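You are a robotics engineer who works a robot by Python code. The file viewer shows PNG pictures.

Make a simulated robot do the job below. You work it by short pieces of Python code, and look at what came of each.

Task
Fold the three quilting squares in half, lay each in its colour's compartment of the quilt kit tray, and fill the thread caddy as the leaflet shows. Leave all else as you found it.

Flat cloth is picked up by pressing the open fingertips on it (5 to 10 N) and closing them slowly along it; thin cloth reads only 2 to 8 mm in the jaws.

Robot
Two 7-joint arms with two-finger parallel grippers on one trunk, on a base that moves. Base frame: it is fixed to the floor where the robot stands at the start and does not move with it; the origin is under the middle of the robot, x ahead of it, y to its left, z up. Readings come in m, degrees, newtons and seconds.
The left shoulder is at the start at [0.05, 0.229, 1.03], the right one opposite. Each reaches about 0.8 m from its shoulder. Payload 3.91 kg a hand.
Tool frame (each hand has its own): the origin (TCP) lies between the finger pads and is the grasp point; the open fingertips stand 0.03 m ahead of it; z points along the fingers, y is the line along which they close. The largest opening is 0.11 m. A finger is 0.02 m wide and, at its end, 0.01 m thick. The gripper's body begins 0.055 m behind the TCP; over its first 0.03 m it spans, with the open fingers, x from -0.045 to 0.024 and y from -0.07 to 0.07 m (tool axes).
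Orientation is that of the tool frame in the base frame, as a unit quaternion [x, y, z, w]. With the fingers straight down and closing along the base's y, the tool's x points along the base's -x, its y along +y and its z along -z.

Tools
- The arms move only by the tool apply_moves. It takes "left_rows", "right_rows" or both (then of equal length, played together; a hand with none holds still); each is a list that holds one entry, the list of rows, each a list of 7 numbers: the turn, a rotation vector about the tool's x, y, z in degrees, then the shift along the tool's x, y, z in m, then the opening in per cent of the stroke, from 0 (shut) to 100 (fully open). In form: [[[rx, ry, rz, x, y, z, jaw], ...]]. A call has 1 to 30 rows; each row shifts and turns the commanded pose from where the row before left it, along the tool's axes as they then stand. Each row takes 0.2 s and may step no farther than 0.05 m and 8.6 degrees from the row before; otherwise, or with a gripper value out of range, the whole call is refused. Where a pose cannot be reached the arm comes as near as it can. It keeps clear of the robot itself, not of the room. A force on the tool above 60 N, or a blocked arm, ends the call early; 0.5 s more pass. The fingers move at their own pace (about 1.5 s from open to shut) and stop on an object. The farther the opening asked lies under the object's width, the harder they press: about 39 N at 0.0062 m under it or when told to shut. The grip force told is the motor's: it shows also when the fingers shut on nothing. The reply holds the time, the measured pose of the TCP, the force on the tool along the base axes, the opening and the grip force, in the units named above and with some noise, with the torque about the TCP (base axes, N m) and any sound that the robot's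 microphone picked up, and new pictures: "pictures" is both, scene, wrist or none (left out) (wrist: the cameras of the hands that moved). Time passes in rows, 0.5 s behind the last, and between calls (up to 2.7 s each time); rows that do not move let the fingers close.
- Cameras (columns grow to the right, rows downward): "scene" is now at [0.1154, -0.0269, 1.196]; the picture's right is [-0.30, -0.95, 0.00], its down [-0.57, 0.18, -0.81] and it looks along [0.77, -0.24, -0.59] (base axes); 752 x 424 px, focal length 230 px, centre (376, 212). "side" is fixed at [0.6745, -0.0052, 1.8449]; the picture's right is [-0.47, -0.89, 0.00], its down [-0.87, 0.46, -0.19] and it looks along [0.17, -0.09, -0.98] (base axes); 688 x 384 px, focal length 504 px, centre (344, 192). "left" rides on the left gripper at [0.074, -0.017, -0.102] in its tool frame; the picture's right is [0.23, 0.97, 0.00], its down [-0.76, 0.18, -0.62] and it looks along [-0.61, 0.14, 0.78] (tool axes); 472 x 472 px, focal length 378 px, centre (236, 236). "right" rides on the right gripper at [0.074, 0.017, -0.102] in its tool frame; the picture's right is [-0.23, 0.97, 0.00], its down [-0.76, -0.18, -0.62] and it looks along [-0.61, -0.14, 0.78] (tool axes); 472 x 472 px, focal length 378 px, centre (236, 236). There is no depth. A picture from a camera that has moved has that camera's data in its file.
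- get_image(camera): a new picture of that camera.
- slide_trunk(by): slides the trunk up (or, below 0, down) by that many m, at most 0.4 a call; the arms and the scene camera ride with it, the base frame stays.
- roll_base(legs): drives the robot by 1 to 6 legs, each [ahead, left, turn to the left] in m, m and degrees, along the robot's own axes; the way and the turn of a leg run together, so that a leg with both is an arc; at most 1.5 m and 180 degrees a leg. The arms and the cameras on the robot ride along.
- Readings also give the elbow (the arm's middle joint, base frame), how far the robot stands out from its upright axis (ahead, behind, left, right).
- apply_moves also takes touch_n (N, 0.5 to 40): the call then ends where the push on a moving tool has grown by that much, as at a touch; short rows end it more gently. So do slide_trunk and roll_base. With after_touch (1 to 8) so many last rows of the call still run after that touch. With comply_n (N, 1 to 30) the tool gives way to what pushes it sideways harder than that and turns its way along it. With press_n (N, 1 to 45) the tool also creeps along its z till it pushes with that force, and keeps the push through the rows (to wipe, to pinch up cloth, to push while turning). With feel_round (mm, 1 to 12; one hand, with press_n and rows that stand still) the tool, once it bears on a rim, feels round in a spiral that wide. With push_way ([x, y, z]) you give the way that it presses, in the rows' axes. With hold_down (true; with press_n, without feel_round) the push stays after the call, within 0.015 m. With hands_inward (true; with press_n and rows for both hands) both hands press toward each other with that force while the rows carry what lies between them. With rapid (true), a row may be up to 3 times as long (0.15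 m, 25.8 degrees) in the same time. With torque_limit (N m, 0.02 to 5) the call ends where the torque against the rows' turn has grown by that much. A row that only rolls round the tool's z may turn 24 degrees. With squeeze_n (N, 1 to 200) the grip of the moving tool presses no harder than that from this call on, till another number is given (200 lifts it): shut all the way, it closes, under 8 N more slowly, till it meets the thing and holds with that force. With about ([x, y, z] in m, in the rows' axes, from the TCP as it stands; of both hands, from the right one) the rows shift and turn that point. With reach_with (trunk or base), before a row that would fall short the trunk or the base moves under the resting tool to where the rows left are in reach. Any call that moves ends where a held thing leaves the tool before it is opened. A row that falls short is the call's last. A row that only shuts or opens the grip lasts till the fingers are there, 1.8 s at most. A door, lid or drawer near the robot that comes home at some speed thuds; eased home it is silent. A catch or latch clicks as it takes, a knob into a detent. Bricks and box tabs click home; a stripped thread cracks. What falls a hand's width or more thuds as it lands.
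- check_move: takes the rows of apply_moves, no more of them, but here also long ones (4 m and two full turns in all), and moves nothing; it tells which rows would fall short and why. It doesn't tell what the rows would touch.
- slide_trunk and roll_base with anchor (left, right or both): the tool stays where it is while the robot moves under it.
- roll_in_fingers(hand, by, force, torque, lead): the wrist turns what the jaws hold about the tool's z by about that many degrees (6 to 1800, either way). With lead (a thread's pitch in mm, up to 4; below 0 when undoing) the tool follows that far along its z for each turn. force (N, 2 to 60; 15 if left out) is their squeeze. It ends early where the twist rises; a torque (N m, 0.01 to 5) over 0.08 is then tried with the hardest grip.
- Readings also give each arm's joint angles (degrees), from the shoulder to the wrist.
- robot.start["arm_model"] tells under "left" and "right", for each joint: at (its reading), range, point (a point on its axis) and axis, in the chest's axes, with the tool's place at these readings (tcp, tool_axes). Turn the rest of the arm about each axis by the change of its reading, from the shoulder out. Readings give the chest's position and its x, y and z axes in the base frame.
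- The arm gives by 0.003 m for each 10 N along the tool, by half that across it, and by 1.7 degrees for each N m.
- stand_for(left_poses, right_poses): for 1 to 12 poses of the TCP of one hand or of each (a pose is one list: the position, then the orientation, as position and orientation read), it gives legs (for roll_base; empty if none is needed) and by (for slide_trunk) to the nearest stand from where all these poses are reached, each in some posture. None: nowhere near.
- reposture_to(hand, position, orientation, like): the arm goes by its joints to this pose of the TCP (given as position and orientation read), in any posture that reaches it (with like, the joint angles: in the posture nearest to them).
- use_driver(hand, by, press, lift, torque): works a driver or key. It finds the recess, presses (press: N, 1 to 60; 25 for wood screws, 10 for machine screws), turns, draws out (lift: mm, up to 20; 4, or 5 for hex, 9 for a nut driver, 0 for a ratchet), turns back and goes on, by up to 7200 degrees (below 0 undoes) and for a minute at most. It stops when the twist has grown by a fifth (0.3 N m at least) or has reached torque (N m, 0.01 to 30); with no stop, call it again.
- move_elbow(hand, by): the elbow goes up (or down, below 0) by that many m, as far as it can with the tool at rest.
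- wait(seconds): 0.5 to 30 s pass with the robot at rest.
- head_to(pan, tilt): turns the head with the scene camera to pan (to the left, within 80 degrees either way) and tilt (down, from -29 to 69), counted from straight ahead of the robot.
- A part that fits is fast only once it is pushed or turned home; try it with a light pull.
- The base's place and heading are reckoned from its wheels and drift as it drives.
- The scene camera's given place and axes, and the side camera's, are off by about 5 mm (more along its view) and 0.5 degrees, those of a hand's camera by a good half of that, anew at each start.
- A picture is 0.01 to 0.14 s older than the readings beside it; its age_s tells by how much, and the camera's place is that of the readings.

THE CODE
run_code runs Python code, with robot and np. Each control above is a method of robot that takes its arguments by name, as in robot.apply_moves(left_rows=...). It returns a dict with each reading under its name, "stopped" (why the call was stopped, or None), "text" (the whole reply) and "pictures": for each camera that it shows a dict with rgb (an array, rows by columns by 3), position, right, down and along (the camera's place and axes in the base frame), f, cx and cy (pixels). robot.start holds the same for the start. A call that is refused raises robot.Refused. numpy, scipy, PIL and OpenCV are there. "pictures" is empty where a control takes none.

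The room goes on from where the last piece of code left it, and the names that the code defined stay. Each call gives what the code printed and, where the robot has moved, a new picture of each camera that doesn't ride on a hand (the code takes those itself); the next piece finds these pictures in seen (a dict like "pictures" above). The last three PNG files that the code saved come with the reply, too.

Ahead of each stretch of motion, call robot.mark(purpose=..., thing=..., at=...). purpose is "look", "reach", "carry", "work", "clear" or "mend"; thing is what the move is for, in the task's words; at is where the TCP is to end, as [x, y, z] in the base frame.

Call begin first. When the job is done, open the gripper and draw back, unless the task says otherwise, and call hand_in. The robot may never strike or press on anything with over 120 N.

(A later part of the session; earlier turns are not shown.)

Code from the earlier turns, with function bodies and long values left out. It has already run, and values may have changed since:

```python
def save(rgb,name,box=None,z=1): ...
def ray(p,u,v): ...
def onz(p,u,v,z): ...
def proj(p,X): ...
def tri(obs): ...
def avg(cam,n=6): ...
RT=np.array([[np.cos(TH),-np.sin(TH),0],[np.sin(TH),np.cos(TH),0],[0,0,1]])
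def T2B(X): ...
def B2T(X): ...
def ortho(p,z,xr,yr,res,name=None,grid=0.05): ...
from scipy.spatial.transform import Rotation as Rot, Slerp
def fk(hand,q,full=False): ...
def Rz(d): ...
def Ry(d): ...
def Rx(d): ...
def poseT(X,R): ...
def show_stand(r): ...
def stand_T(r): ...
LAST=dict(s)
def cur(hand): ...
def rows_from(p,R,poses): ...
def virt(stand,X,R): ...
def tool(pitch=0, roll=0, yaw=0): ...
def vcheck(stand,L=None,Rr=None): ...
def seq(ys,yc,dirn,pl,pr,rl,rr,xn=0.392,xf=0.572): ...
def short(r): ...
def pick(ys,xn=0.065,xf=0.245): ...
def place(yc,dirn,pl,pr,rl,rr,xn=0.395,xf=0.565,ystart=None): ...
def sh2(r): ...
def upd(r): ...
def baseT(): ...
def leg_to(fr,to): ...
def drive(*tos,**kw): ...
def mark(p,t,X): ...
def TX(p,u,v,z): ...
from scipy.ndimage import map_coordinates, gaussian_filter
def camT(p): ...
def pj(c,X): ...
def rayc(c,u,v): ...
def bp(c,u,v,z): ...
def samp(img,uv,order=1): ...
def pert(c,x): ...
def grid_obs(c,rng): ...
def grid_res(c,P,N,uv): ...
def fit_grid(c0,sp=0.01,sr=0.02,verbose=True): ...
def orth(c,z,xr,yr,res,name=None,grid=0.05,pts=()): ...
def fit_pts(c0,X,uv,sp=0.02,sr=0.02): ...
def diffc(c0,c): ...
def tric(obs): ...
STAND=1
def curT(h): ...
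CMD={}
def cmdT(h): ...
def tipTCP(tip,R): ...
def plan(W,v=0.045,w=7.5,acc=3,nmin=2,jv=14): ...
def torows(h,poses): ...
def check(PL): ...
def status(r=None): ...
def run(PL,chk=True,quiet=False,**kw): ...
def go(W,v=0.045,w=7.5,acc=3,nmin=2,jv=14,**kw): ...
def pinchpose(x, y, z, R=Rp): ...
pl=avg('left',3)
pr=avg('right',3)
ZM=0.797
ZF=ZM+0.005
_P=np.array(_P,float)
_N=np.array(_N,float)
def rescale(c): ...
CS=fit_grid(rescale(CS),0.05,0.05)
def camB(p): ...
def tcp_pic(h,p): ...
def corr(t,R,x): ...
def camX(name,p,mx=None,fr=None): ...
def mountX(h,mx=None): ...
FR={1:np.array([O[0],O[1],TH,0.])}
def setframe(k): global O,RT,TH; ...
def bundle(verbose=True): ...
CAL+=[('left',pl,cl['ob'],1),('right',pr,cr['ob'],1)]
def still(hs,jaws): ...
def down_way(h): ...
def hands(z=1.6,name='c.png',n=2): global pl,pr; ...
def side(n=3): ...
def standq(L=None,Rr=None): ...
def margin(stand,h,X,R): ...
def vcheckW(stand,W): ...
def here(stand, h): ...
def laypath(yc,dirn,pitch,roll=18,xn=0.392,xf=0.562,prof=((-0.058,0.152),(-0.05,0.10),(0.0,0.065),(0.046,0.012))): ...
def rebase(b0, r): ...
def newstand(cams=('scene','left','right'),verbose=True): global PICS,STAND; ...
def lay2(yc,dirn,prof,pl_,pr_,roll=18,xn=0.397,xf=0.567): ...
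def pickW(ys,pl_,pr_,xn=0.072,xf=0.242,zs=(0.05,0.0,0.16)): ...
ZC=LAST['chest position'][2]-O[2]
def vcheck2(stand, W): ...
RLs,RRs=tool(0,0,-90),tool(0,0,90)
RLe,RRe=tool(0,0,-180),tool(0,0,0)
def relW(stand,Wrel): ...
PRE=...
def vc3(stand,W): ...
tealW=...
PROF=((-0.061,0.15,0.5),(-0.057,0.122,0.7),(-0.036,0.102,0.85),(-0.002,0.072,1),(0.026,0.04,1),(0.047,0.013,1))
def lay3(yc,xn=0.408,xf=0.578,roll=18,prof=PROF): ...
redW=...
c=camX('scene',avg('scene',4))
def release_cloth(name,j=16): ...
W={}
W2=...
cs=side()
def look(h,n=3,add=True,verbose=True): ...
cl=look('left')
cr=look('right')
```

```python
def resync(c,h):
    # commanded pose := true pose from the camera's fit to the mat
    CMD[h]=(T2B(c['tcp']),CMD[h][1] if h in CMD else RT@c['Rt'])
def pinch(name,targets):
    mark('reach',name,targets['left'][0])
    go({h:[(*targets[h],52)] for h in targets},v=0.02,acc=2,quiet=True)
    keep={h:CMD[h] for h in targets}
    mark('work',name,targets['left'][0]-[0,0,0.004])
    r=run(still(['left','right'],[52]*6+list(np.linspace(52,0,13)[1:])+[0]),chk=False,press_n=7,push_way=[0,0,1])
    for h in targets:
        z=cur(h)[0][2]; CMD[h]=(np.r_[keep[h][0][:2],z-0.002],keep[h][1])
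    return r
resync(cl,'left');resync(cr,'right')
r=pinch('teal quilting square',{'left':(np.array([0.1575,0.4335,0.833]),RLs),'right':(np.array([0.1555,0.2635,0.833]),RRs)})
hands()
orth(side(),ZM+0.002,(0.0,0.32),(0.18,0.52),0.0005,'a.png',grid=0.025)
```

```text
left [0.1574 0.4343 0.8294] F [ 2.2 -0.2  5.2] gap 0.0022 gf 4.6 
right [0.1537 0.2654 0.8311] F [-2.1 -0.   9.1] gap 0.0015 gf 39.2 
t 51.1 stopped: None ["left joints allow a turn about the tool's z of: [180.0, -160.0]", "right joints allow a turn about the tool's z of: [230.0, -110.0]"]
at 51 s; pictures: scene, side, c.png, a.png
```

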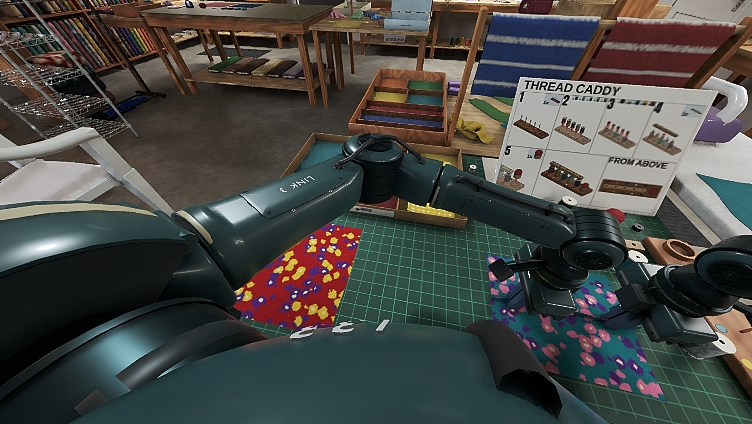

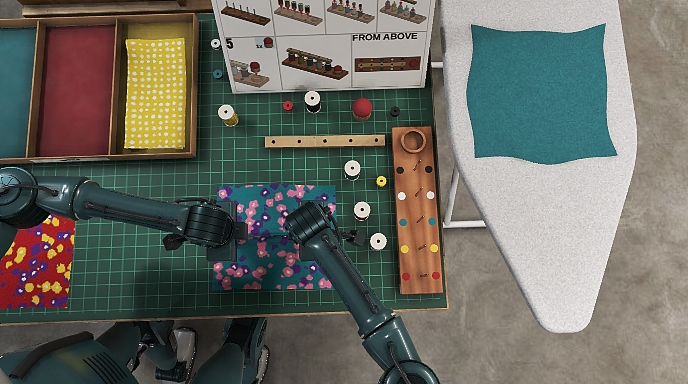

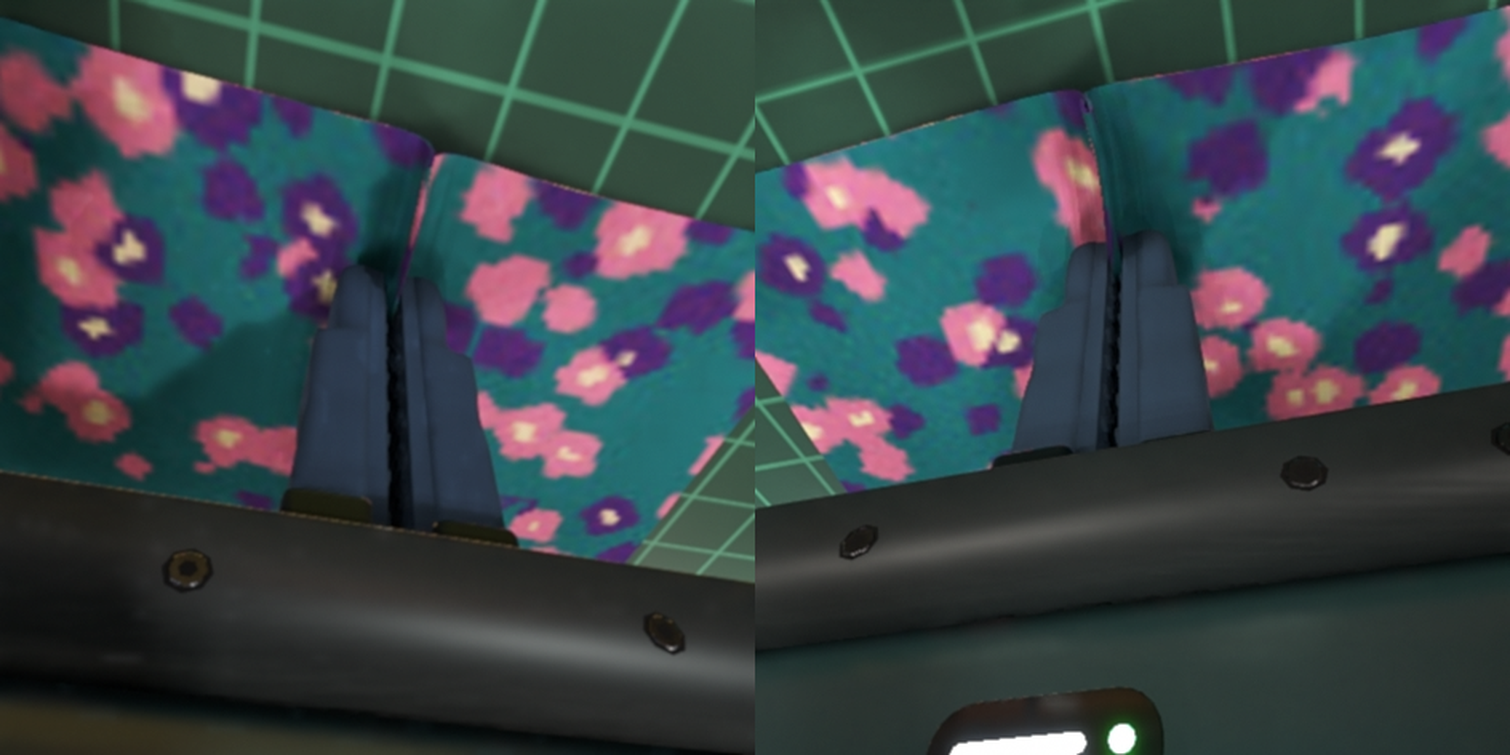

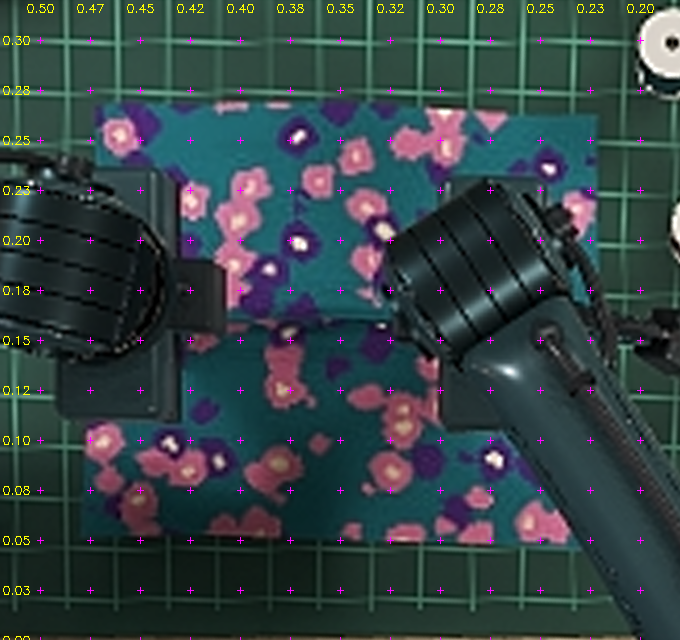

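```python
r=upd(robot.wait(seconds=0.5)); status()
def lift(dz=0.163,v=0.02):
    return go({h:[(cmdT(h)[0]+[0,0,dz],None,0)] for h in ('left','right')},v=v)
if LAST['left_grip_force']>25:
    r=lift(); hands()
```

```text
left [0.1574 0.4342 0.8294] F [2.4 1.2 5.7] gap 0.0022 gf 5.1 err [-0.1  0.7  2. ] mm 0.6 deg
right [0.1537 0.2654 0.8311] F [-0.5 -0.7  7.6] gap 0.0015 gf 38.8 err [-1.8  1.9  2. ] mm 0.4 deg
at 52 s; pictures: scene, side
```

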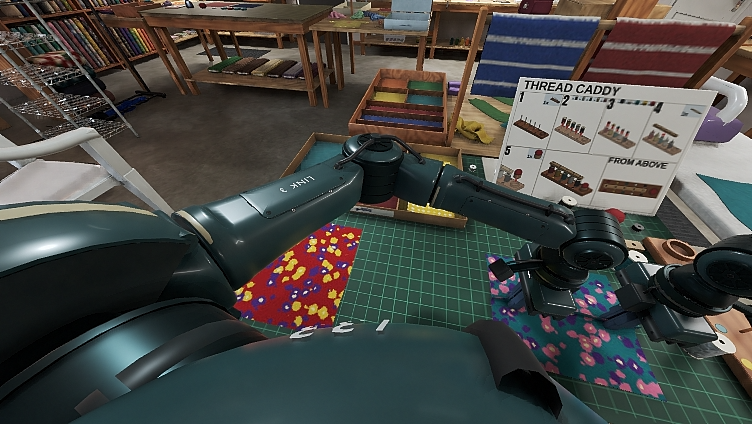

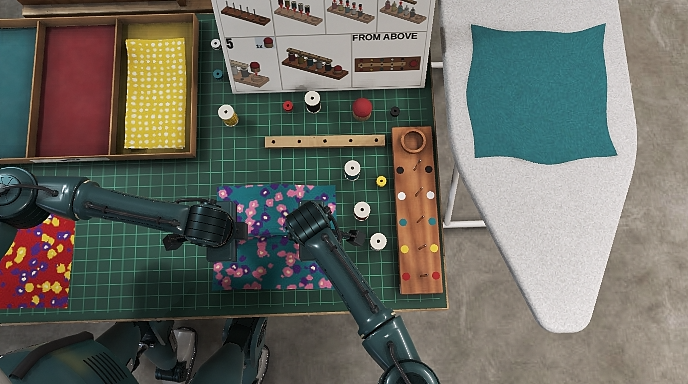

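```python
r=go({h:[(cmdT(h)[0]+[0,0,0.012],None,0)] for h in ('left','right')},v=0.006,acc=1)
hands()
```

```text
left [0.1553 0.4347 0.8404] F [ 0.5 -0.6 -0.3] gap 0.0022 gf 4.5 err [-2.2  1.2  1. ] mm 0.3 deg
right [0.1538 0.2653 0.8386] F [ 0.4 -0.1  0.4] gap 0.0015 gf 38.9 err [-1.7  1.8 -2.5] mm 0.4 deg
t 53.4 stopped: None ["left joints allow a turn about the tool's z of: [180.0, -160.0]", "right joints allow a turn about the tool's z of: [230.0, -110.0]"]
at 53 s; pictures: scene, side, c.png
```

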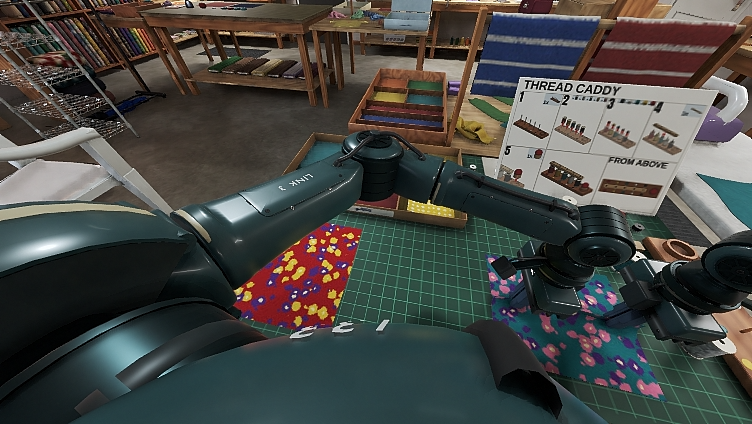

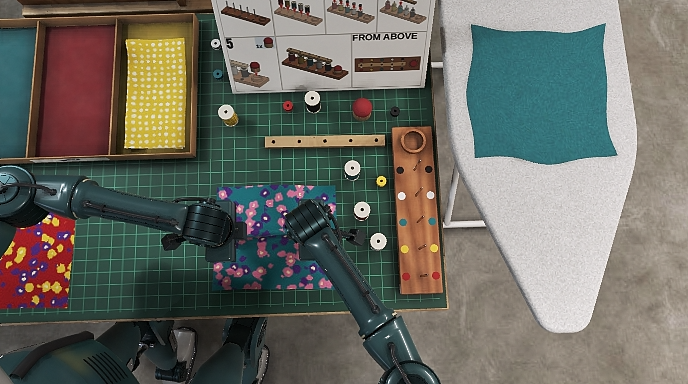

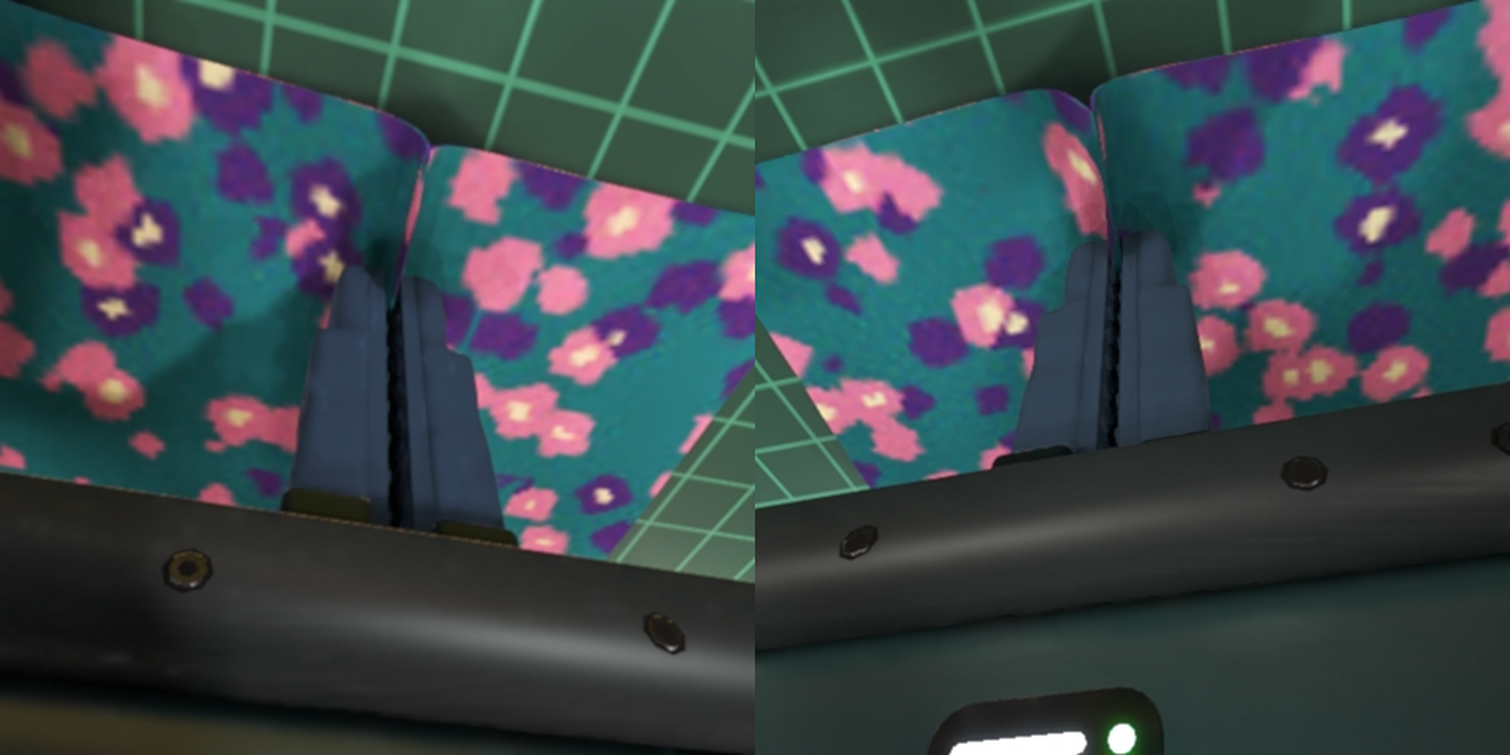

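```python
r=lift(0.152); hands()
mark('look','way round the table',cmdT('left')[0])
r=upd(robot.head_to(pan=78,tilt=38))
c=camX('scene',avg('scene',2)); orth(c,0,(-1.4,1.4),(0.4,2.8),0.003,'b.png',grid=0.2)
```

```text
left [0.155  0.4348 0.9895] F [ 1.3 -1.1 -0.2] gap 0.0022 gf 4.3 err [-2.5  1.3 -1.9] mm 0.3 deg
right [0.1526 0.2662 0.9911] F [0.4 1.2 0.1] gap 0.0015 gf 39.2 err [-2.9  2.7 -2. ] mm 0.3 deg
t 55.8 stopped: None ["left joints allow a turn about the tool's z of: [180.0, -160.0]", "right joints allow a turn about the tool's z of: [230.0, -110.0]"]
at 58 s; pictures: scene, side, c.png, b.png
```

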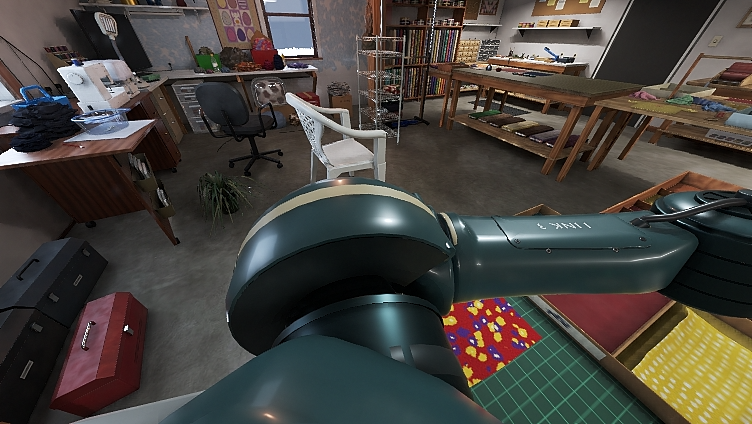

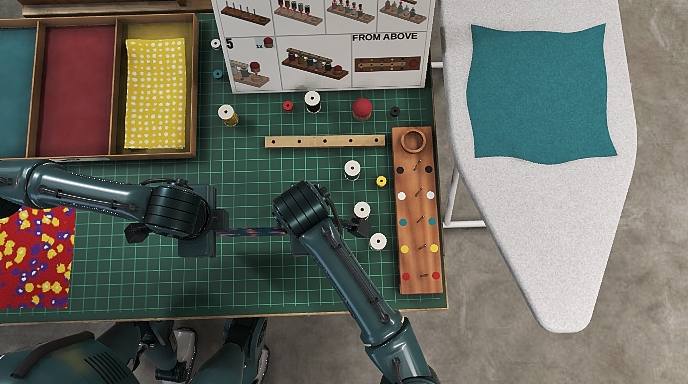

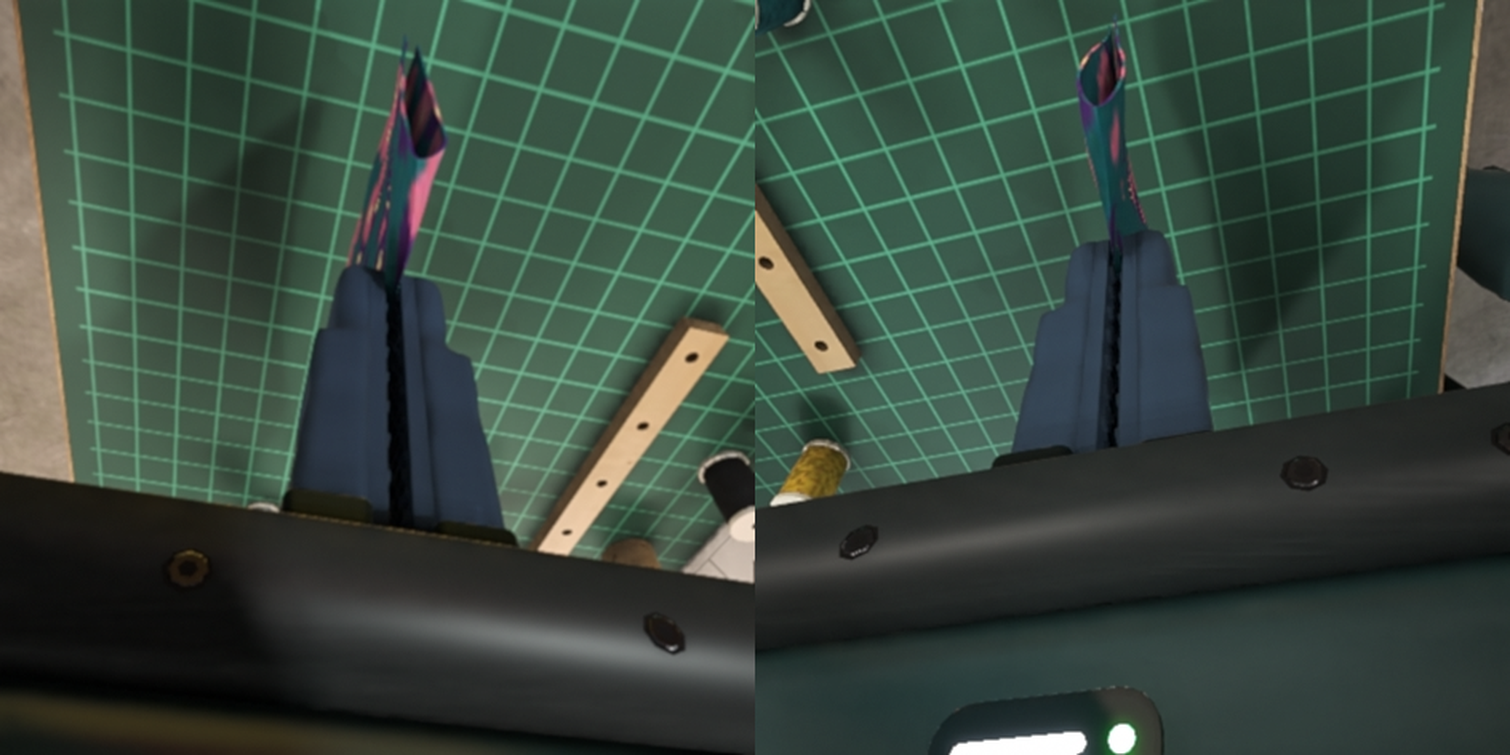

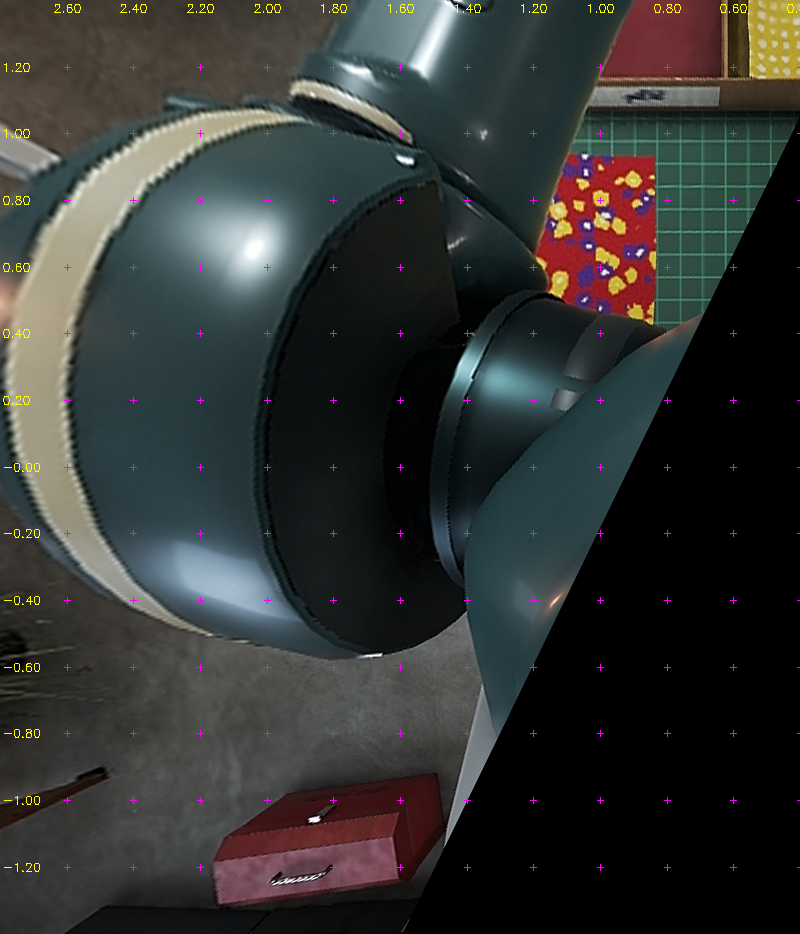

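```python
cl=look('left'); cr=look('right'); bundle(False)
mark('carry','teal quilting square',[0.578,0.99,0.84])
r=drive((-0.42,0.95,-20),(-0.19,1.41,-54),(0.31,1.325,-87)); CMD.clear(); status(r)
r=upd(robot.head_to(pan=10,tilt=48))
hands()
```

```text
n 538 med px 0.02 dt mm [1.4 0.2 0.7] dr deg [-0.08  0.08  0.05]
left true tcp [0.1569 0.435  0.9916] minus cmd mm [-0.6  1.5  0.2] rot [-0.18 -0.17  0.2 ]
n 444 med px 0.02 dt mm [ 1.1 -0.4 -0.4] dr deg [ 0.04 -0.01  0.06]
right true tcp [0.154  0.2639 0.9914] minus cmd mm [-1.5  0.4 -1.6] rot [-0.05 -0.13 -0.17]
drive [[ -0.324   0.21   -6.35 ]
 [ -0.095   0.513 -34.   ]
 [  0.25    0.449 -33.   ]] None [  0.32     1.3223 -87.5499]
left [0.1959 0.9477 0.9897] F [-0.9 -0.1  0.5] gap 0.0022 gf 5.0 
right [0.0321 0.9039 0.9898] F [ 1.4  0.  -0.3] gap 0.0015 gf 39.1 
t 69.0 stopped: None []
at 71 s; pictures: scene, side, c.png
```

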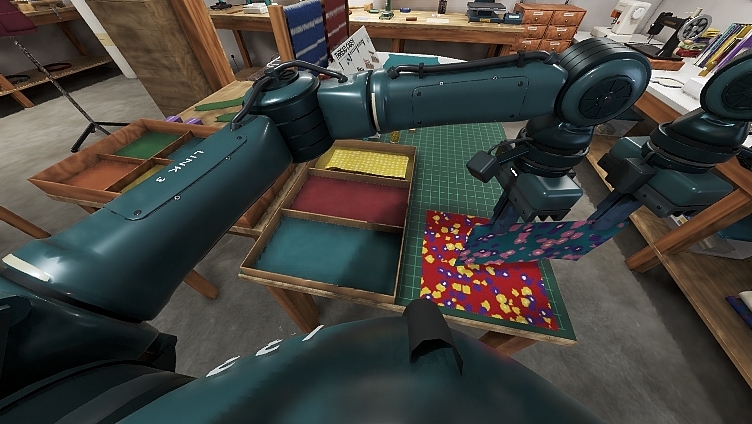

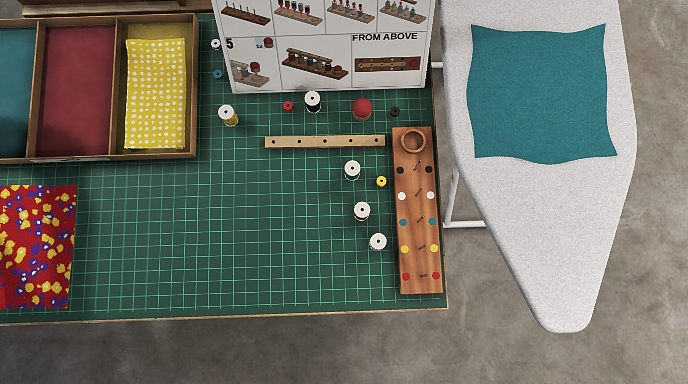

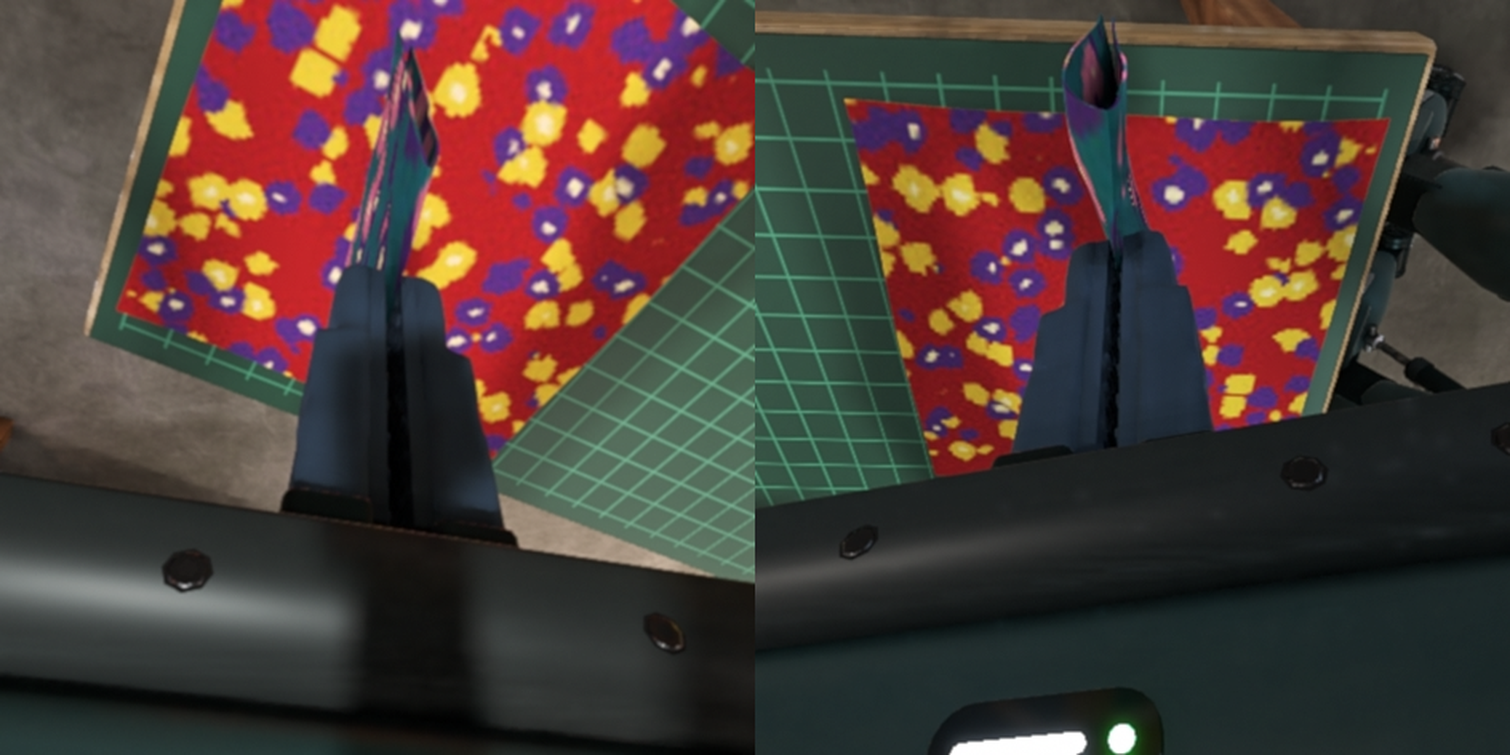

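```python
CSfree=side(10)
c=camX('right',pr); print(bp(c,(845-755)/1.6,98/1.6,ZM+0.002), bp(c,(1387-755)/1.6,118/1.6,ZM+0.002))
c=camX('left',pl); print(bp(c,118/1.6,311/1.6,ZM+0.002))
print('red corners by side cam')
orth(CS,ZM+0.002,(0.0,0.32),(0.72,1.08),0.0005,'a.png',grid=0.025)
orth(camX('scene',avg('scene',3)),ZM+0.002,(-0.05,0.95),(0.4,1.12),0.001,'b.png',grid=0.05)
```

```text
[0.0387 0.7741 0.799 ] [0.0349 1.0242 0.799 ]
[0.0361 1.0241 0.799 ]
red corners by side cam
at 71 s; pictures: a.png, b.png
```

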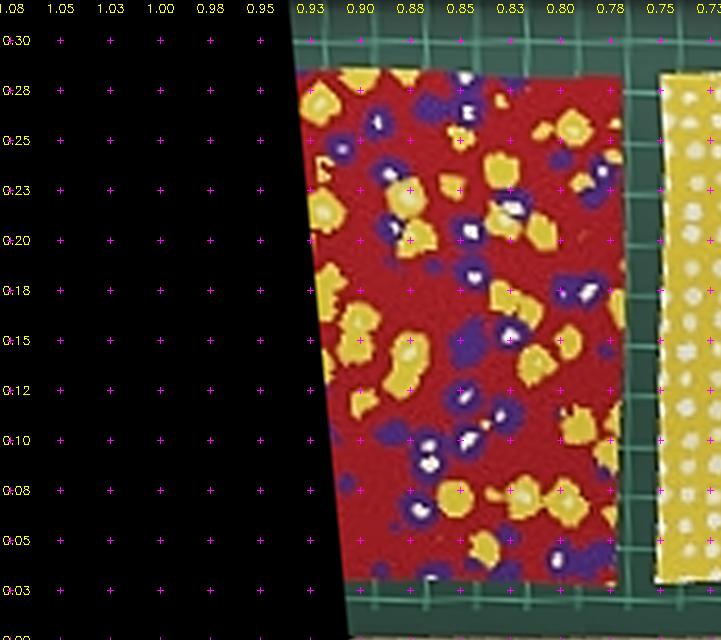

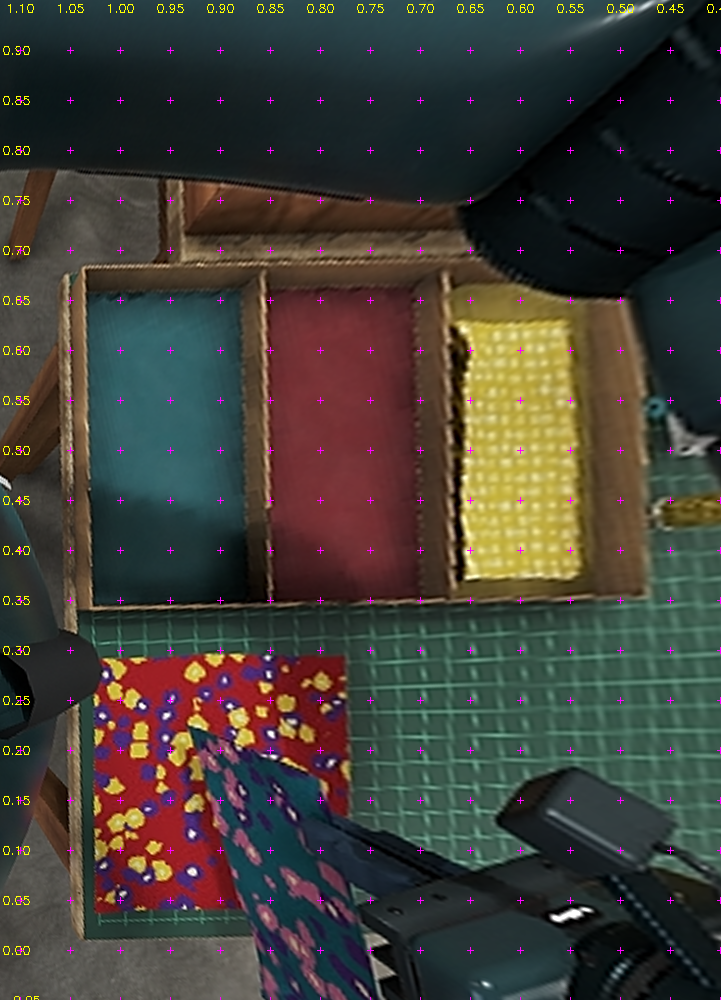

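```python
def shift_frame(fr,dx,dy,dth,piv):
    # true = Rz(dth)(cur-piv)+piv+d
    o=np.array([fr[0],fr[1],0]); R=Rz(np.degrees(fr[2])); piv=np.r_[piv[:2],0]
    R2=R@Rz(-dth); o2=o+R@piv-R2@(piv+[dx,dy,0])
    return np.array([o2[0],o2[1],fr[2]-np.radians(dth),fr[3]])
def seed(p,name,fr,cx=0,cy=0,rng=0.011):
    rgb=p['rgb'].astype(float); g=gaussian_filter(rgb[...,1],0.7)-gaussian_filter(rgb[...,1],2.5)
    sm=gaussian_filter(rgb,(2,2,0)); g*= (sm[...,1]>sm[...,0]*1.2+2)&(sm[...,1]>sm[...,2]*1.08)
    piv=camX(name,p,None,fr)['t']; P=_P+[0,0,ZM]; best=[]
    for dth in np.arange(-1.5,1.51,0.25):
        sx=[];sy=[]
        ds=np.arange(-rng,rng+1e-4,0.001)
        for d in ds:
            c=camX(name,p,None,shift_frame(fr,cx+d,cy+d,dth,piv)); v=samp(g,pj(c,P))
            sx.append(v[_N[:,0]>0].sum()); sy.append(v[_N[:,1]>0].sum())
        best.append((max(sx)+max(sy),cx+ds[np.argmax(sx)],cy+ds[np.argmax(sy)],dth))
    b=max(best); print('seed',np.round(b,4)); return shift_frame(fr,*b[1:],piv)
def newstand(cx=0,cy=0,cams=('scene','left','right'),verbose=False):
    global STAND,PICS
    ps={a:avg(a,3) for a in cams}
    f=seed(ps['scene'],'scene',FR[STAND],cx,cy); STAND=max(FR)+1; FR[STAND]=f; setframe(STAND); PICS={}
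    for a in cams:
        c=fit_grid(camX(a,ps[a]),0.004,0.004); PICS[a]=c
        if 'ob' in c and len(c['ob'][0])>25: CAL.append((a,ps[a],c['ob'],STAND))
    bundle(verbose); print('base',baseT())
newstand(-0.008,0,verbose=True)
orth(PICS['scene'],ZM+0.034,(0.28,0.8),(0.5,1.1),0.0006,'b.png',grid=0.05)
orth(PICS['left'],ZM+0.002,(-0.02,0.32),(0.72,1.08),0.0005,'a.png',grid=0.025)
orth(PICS['scene'],ZM+0.002,(-0.02,0.32),(0.72,1.08),0.0005,'c.png',grid=0.025)
status()
```

```text
seed [8936.1913   -0.004    -0.004    -1.25  ]
n 605 med px 0.17 dt mm [ 0.8 -0.8  0.2] dr deg [0.01 0.01 0.01]
n 186 med px 0.02 dt mm [ 2.6 -1.7  1.8] dr deg [-0.01 -0.07  0.11]
n 152 med px 0.03 dt mm [ 0.6 -2.6  1. ] dr deg [ 0.    0.01 -0.01]
left [-0.2 -5.7  2.6] [ 0.24 -0.35  0.1 ]
right [ 2.   2.9 -1.3] [-0.15 -0.04  0.2 ]
scene [-4.  -5.  -5.6] [-0.    0.35 -0.1 ]
frame 1 [ 0.5437 -0.1719  0.0012] -25.75
frame 2 [ 0.5425 -0.1717  0.0013] -25.74
frame 3 [ 0.5685 -0.1857  0.0008] -24.47
  scene 2 878 [-0.2  0.1  0.2] [0.01 0.01 0.  ]
  right 2 189 [-0.7  0.6  0.2] [0.01 0.06 0.09]
  left 2 33 [-0.  -0.6 -0.6] [ 0.07 -0.08 -0.01]
  left 2 538 [ 0.6 -0.1  0.3] [-0.05  0.08  0.03]
  right 2 444 [ 0.1  0.1 -0.5] [ 0.03 -0.    0.06]
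  scene 3 605 [-0.4  0.5 -0.2] [-0.01  0.01 -0.01]
  left 3 186 [0.7 0.2 0.8] [-0.02 -0.02  0.07]
  right 3 152 [-0.6 -0.3  0.2] [ 0.03 -0.02 -0.04]
base [  0.3202   1.3166 -88.8303]
left [0.1878 0.9448 0.9901] F [-1.1 -0.4  0.3] gap 0.0022 gf 4.7 
right [0.0234 0.9047 0.9902] F [ 0.9 -0.  -0.8] gap 0.0015 gf 39.2
at 71 s; pictures: b.png, a.png, c.png
```

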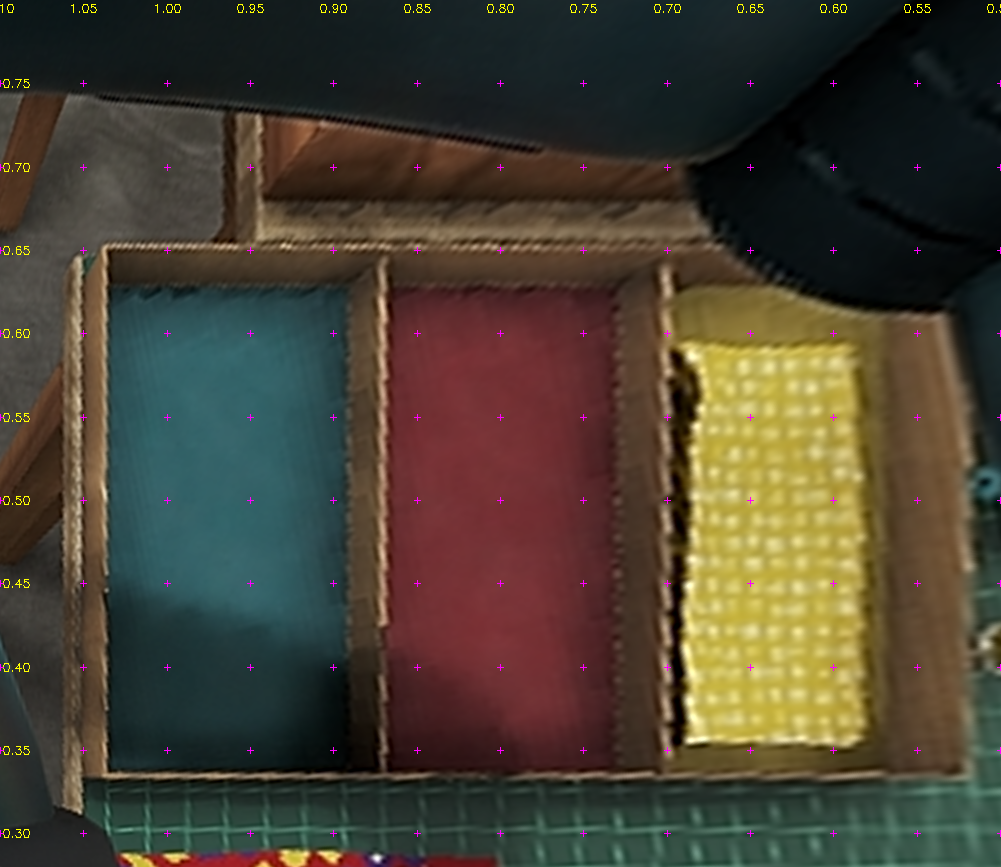

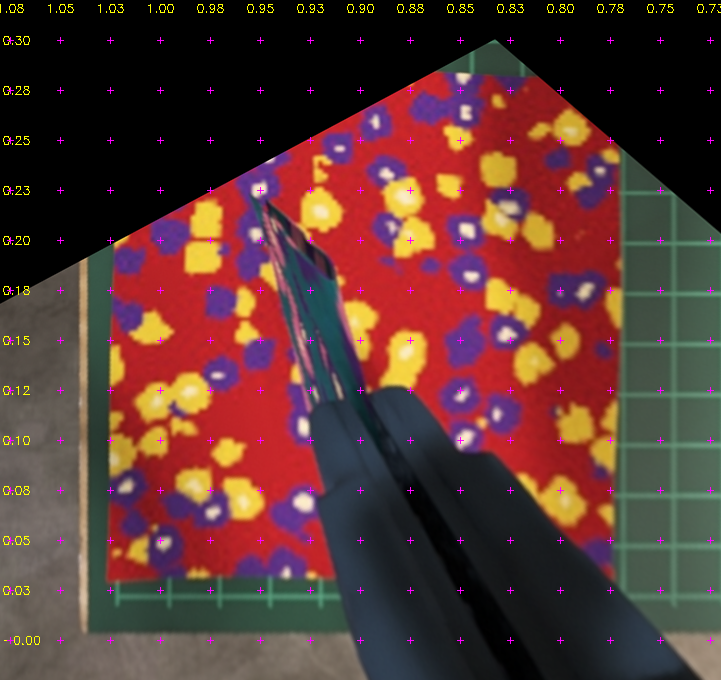

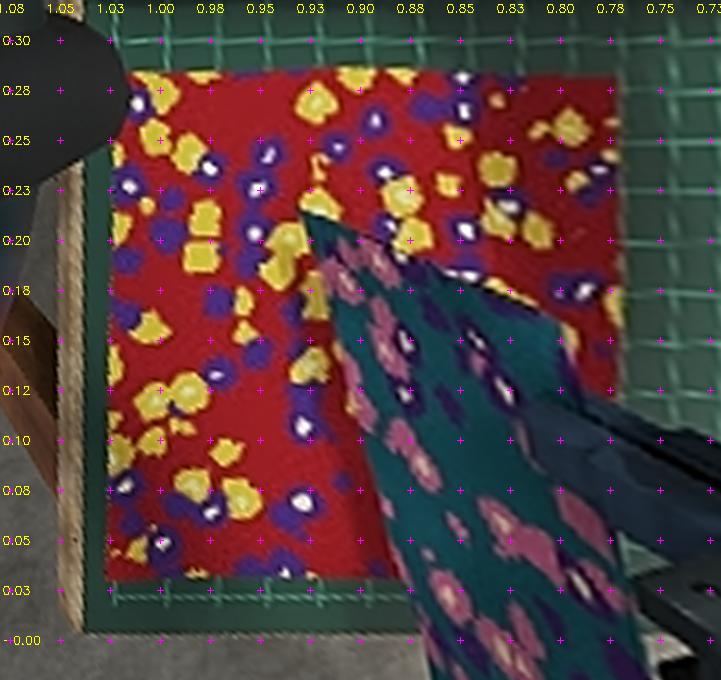

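```python
cl=look('left',add=False); cr=look('right',add=False); resync(cl,'left'); resync(cr,'right')
d=np.linalg.norm(cl['tcp']-cr['tcp']); print(d)
PROF=((-0.063,0.152,0.3),(-0.060,0.122,0.6),(-0.038,0.102,0.85),(-0.003,0.072,1),(0.025,0.04,1),(0.046,0.013,1))
lp=lay3(0.951,0.493-d/2,0.493+d/2,prof=PROF)
print(check(plan(lp)))
r=go({h:lp[h][:1] for h in lp},v=0.035,acc=4,quiet=True)
hands(name='a.png')
r=go({h:lp[h][1:] for h in lp},v=0.012,acc=2)
hands()
c=camX('scene',avg('scene',3)); orth(c,ZF+0.003,(0.28,0.72),(0.8,1.1),0.0005,'b.png',grid=0.025)
```

```text
n 186 med px 0.02 dt mm [0.8 0.2 1. ] dr deg [-0.01 -0.04  0.07]
left true tcp [0.1884 0.945  0.9907] minus cmd mm [0.6 0.2 0.6] rot [-0.16 -0.02  0.1 ]
n 151 med px 0.03 dt mm [-0.7 -0.6  0.3] dr deg [ 0.    0.02 -0.03]
right true tcp [0.0233 0.9039 0.9911] minus cmd mm [-0.  -0.8  0.9] rot [ 0.23  0.02 -0.01]
0.17010869198298012
left hand would fall short: row 16 (row 16: joint 4 at its end (1 is at the shoulder); short by 0.007 m and 0.0 degrees; the last pose is in reach with the trunk moved by 0.05 m; with reach_with the robot looks for a place from which the rows are in reach)
CHECK: left hand would fall short: row 17 (row 17: joint 4 at its end (1 is at the shoulder); short by 0.007 m and 0.0 degrees; the last pose is in reach with the trunk moved by 0.05 m; with reach_with the robot looks for a place from which the rows are in reach)
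Traceback (most recent call last):
  File "code42", line 9, in <module>
    r=go({h:lp[h][1:] for h in lp},v=0.012,acc=2)
  File "code16", line 70, in go
    def go(W,v=0.045,w=7.5,acc=3,nmin=2,jv=14,**kw): return run(plan(W,v,w,acc,nmin,jv),**kw)
                                                            ~~~^^^^^^^^^^^^^^^^^^^^^^^^^^^^^^
  File "code16", line 58, in run
    if 'every row' not in t: print('CHECK:',t); raise RuntimeError('not in reach')
                                                ^^^^^^^^^^^^^^^^^^^^^^^^^^^^^^^^^^
RuntimeError: not in reach
at 75 s; pictures: scene, side, a.png
```

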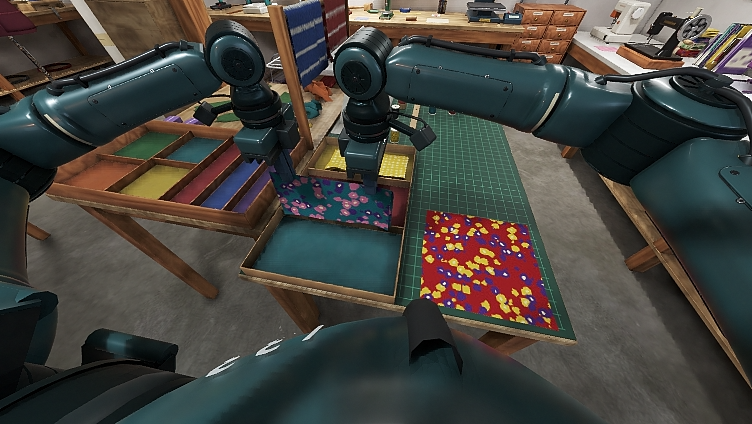

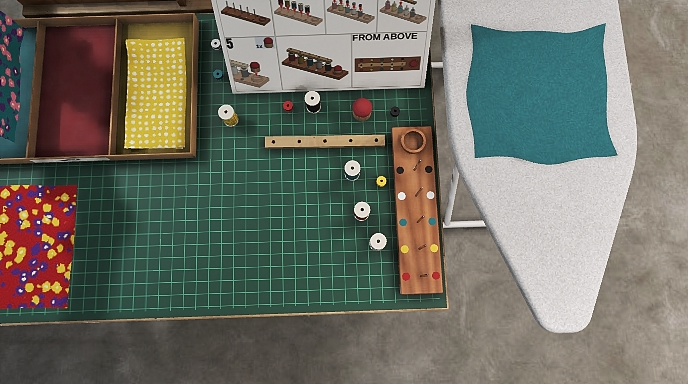

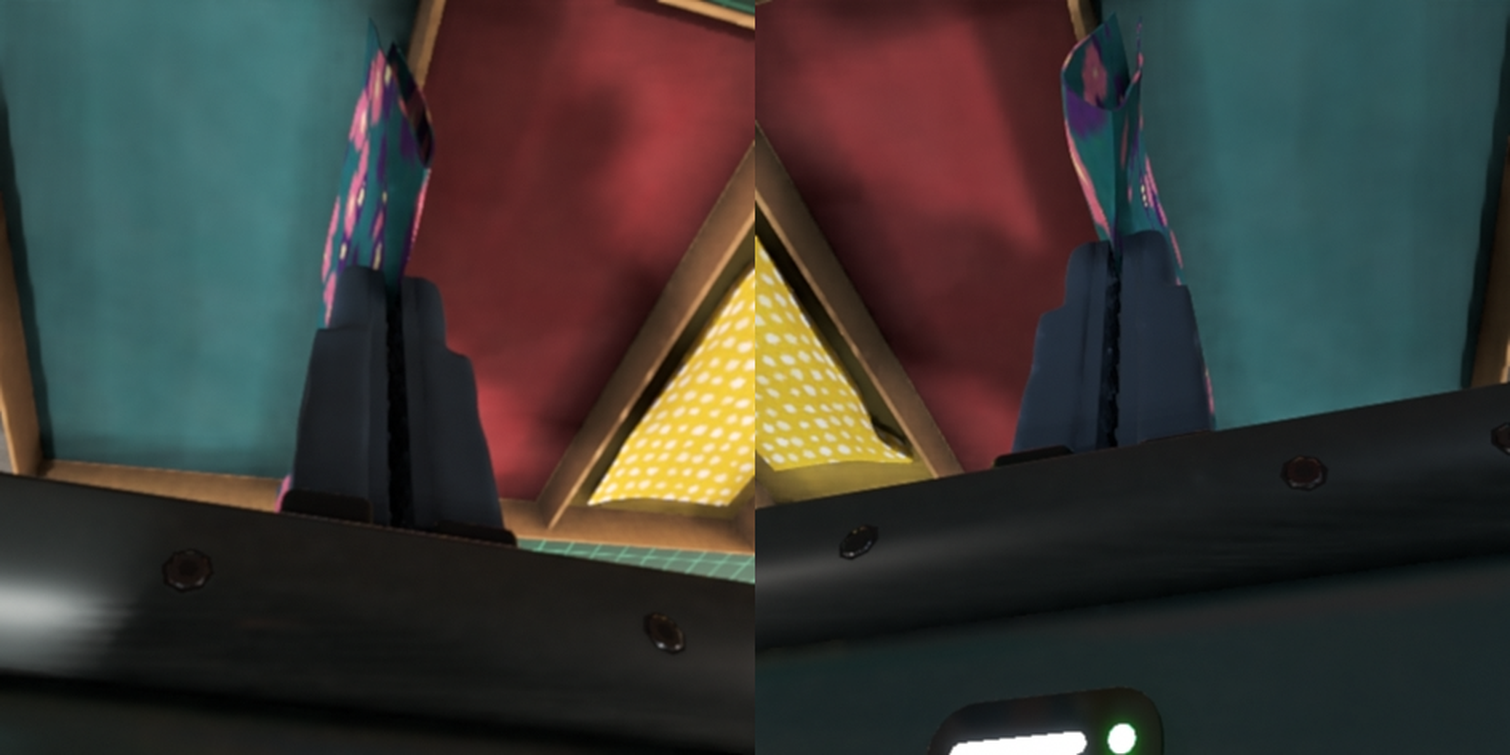

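```python
lpa=lay3(0.951,0.493-d/2,0.493+d/2,roll=12,prof=PROF); lpb=lay3(0.951,0.493-d/2,0.493+d/2,roll=15,prof=PROF)
lp={'left':lpa['left'][1:],'right':lpb['right'][1:]}
r=go(lp,v=0.012,acc=2)
hands()
c=camX('scene',avg('scene',3)); orth(c,ZF+0.003,(0.28,0.72),(0.8,1.1),0.0005,'b.png',grid=0.025)
```

```text
left [0.5771 1.0032 0.8447] F [-0.4  0.2  0.3] gap 0.0022 gf 4.7 err [-1.  -0.   0.4] mm 0.4 deg
right [0.4086 1.0042 0.8422] F [ 1.6  1.  -0.5] gap 0.0015 gf 39.2 err [ 0.7 -0.5 -1.8] mm 0.4 deg
t 79.3 stopped: None ["left joints allow a turn about the tool's z of: [150.0, -200.0]", "right joints allow a turn about the tool's z of: [160.0, -200.0]"]
at 79 s; pictures: scene, side, c.png, b.png
```

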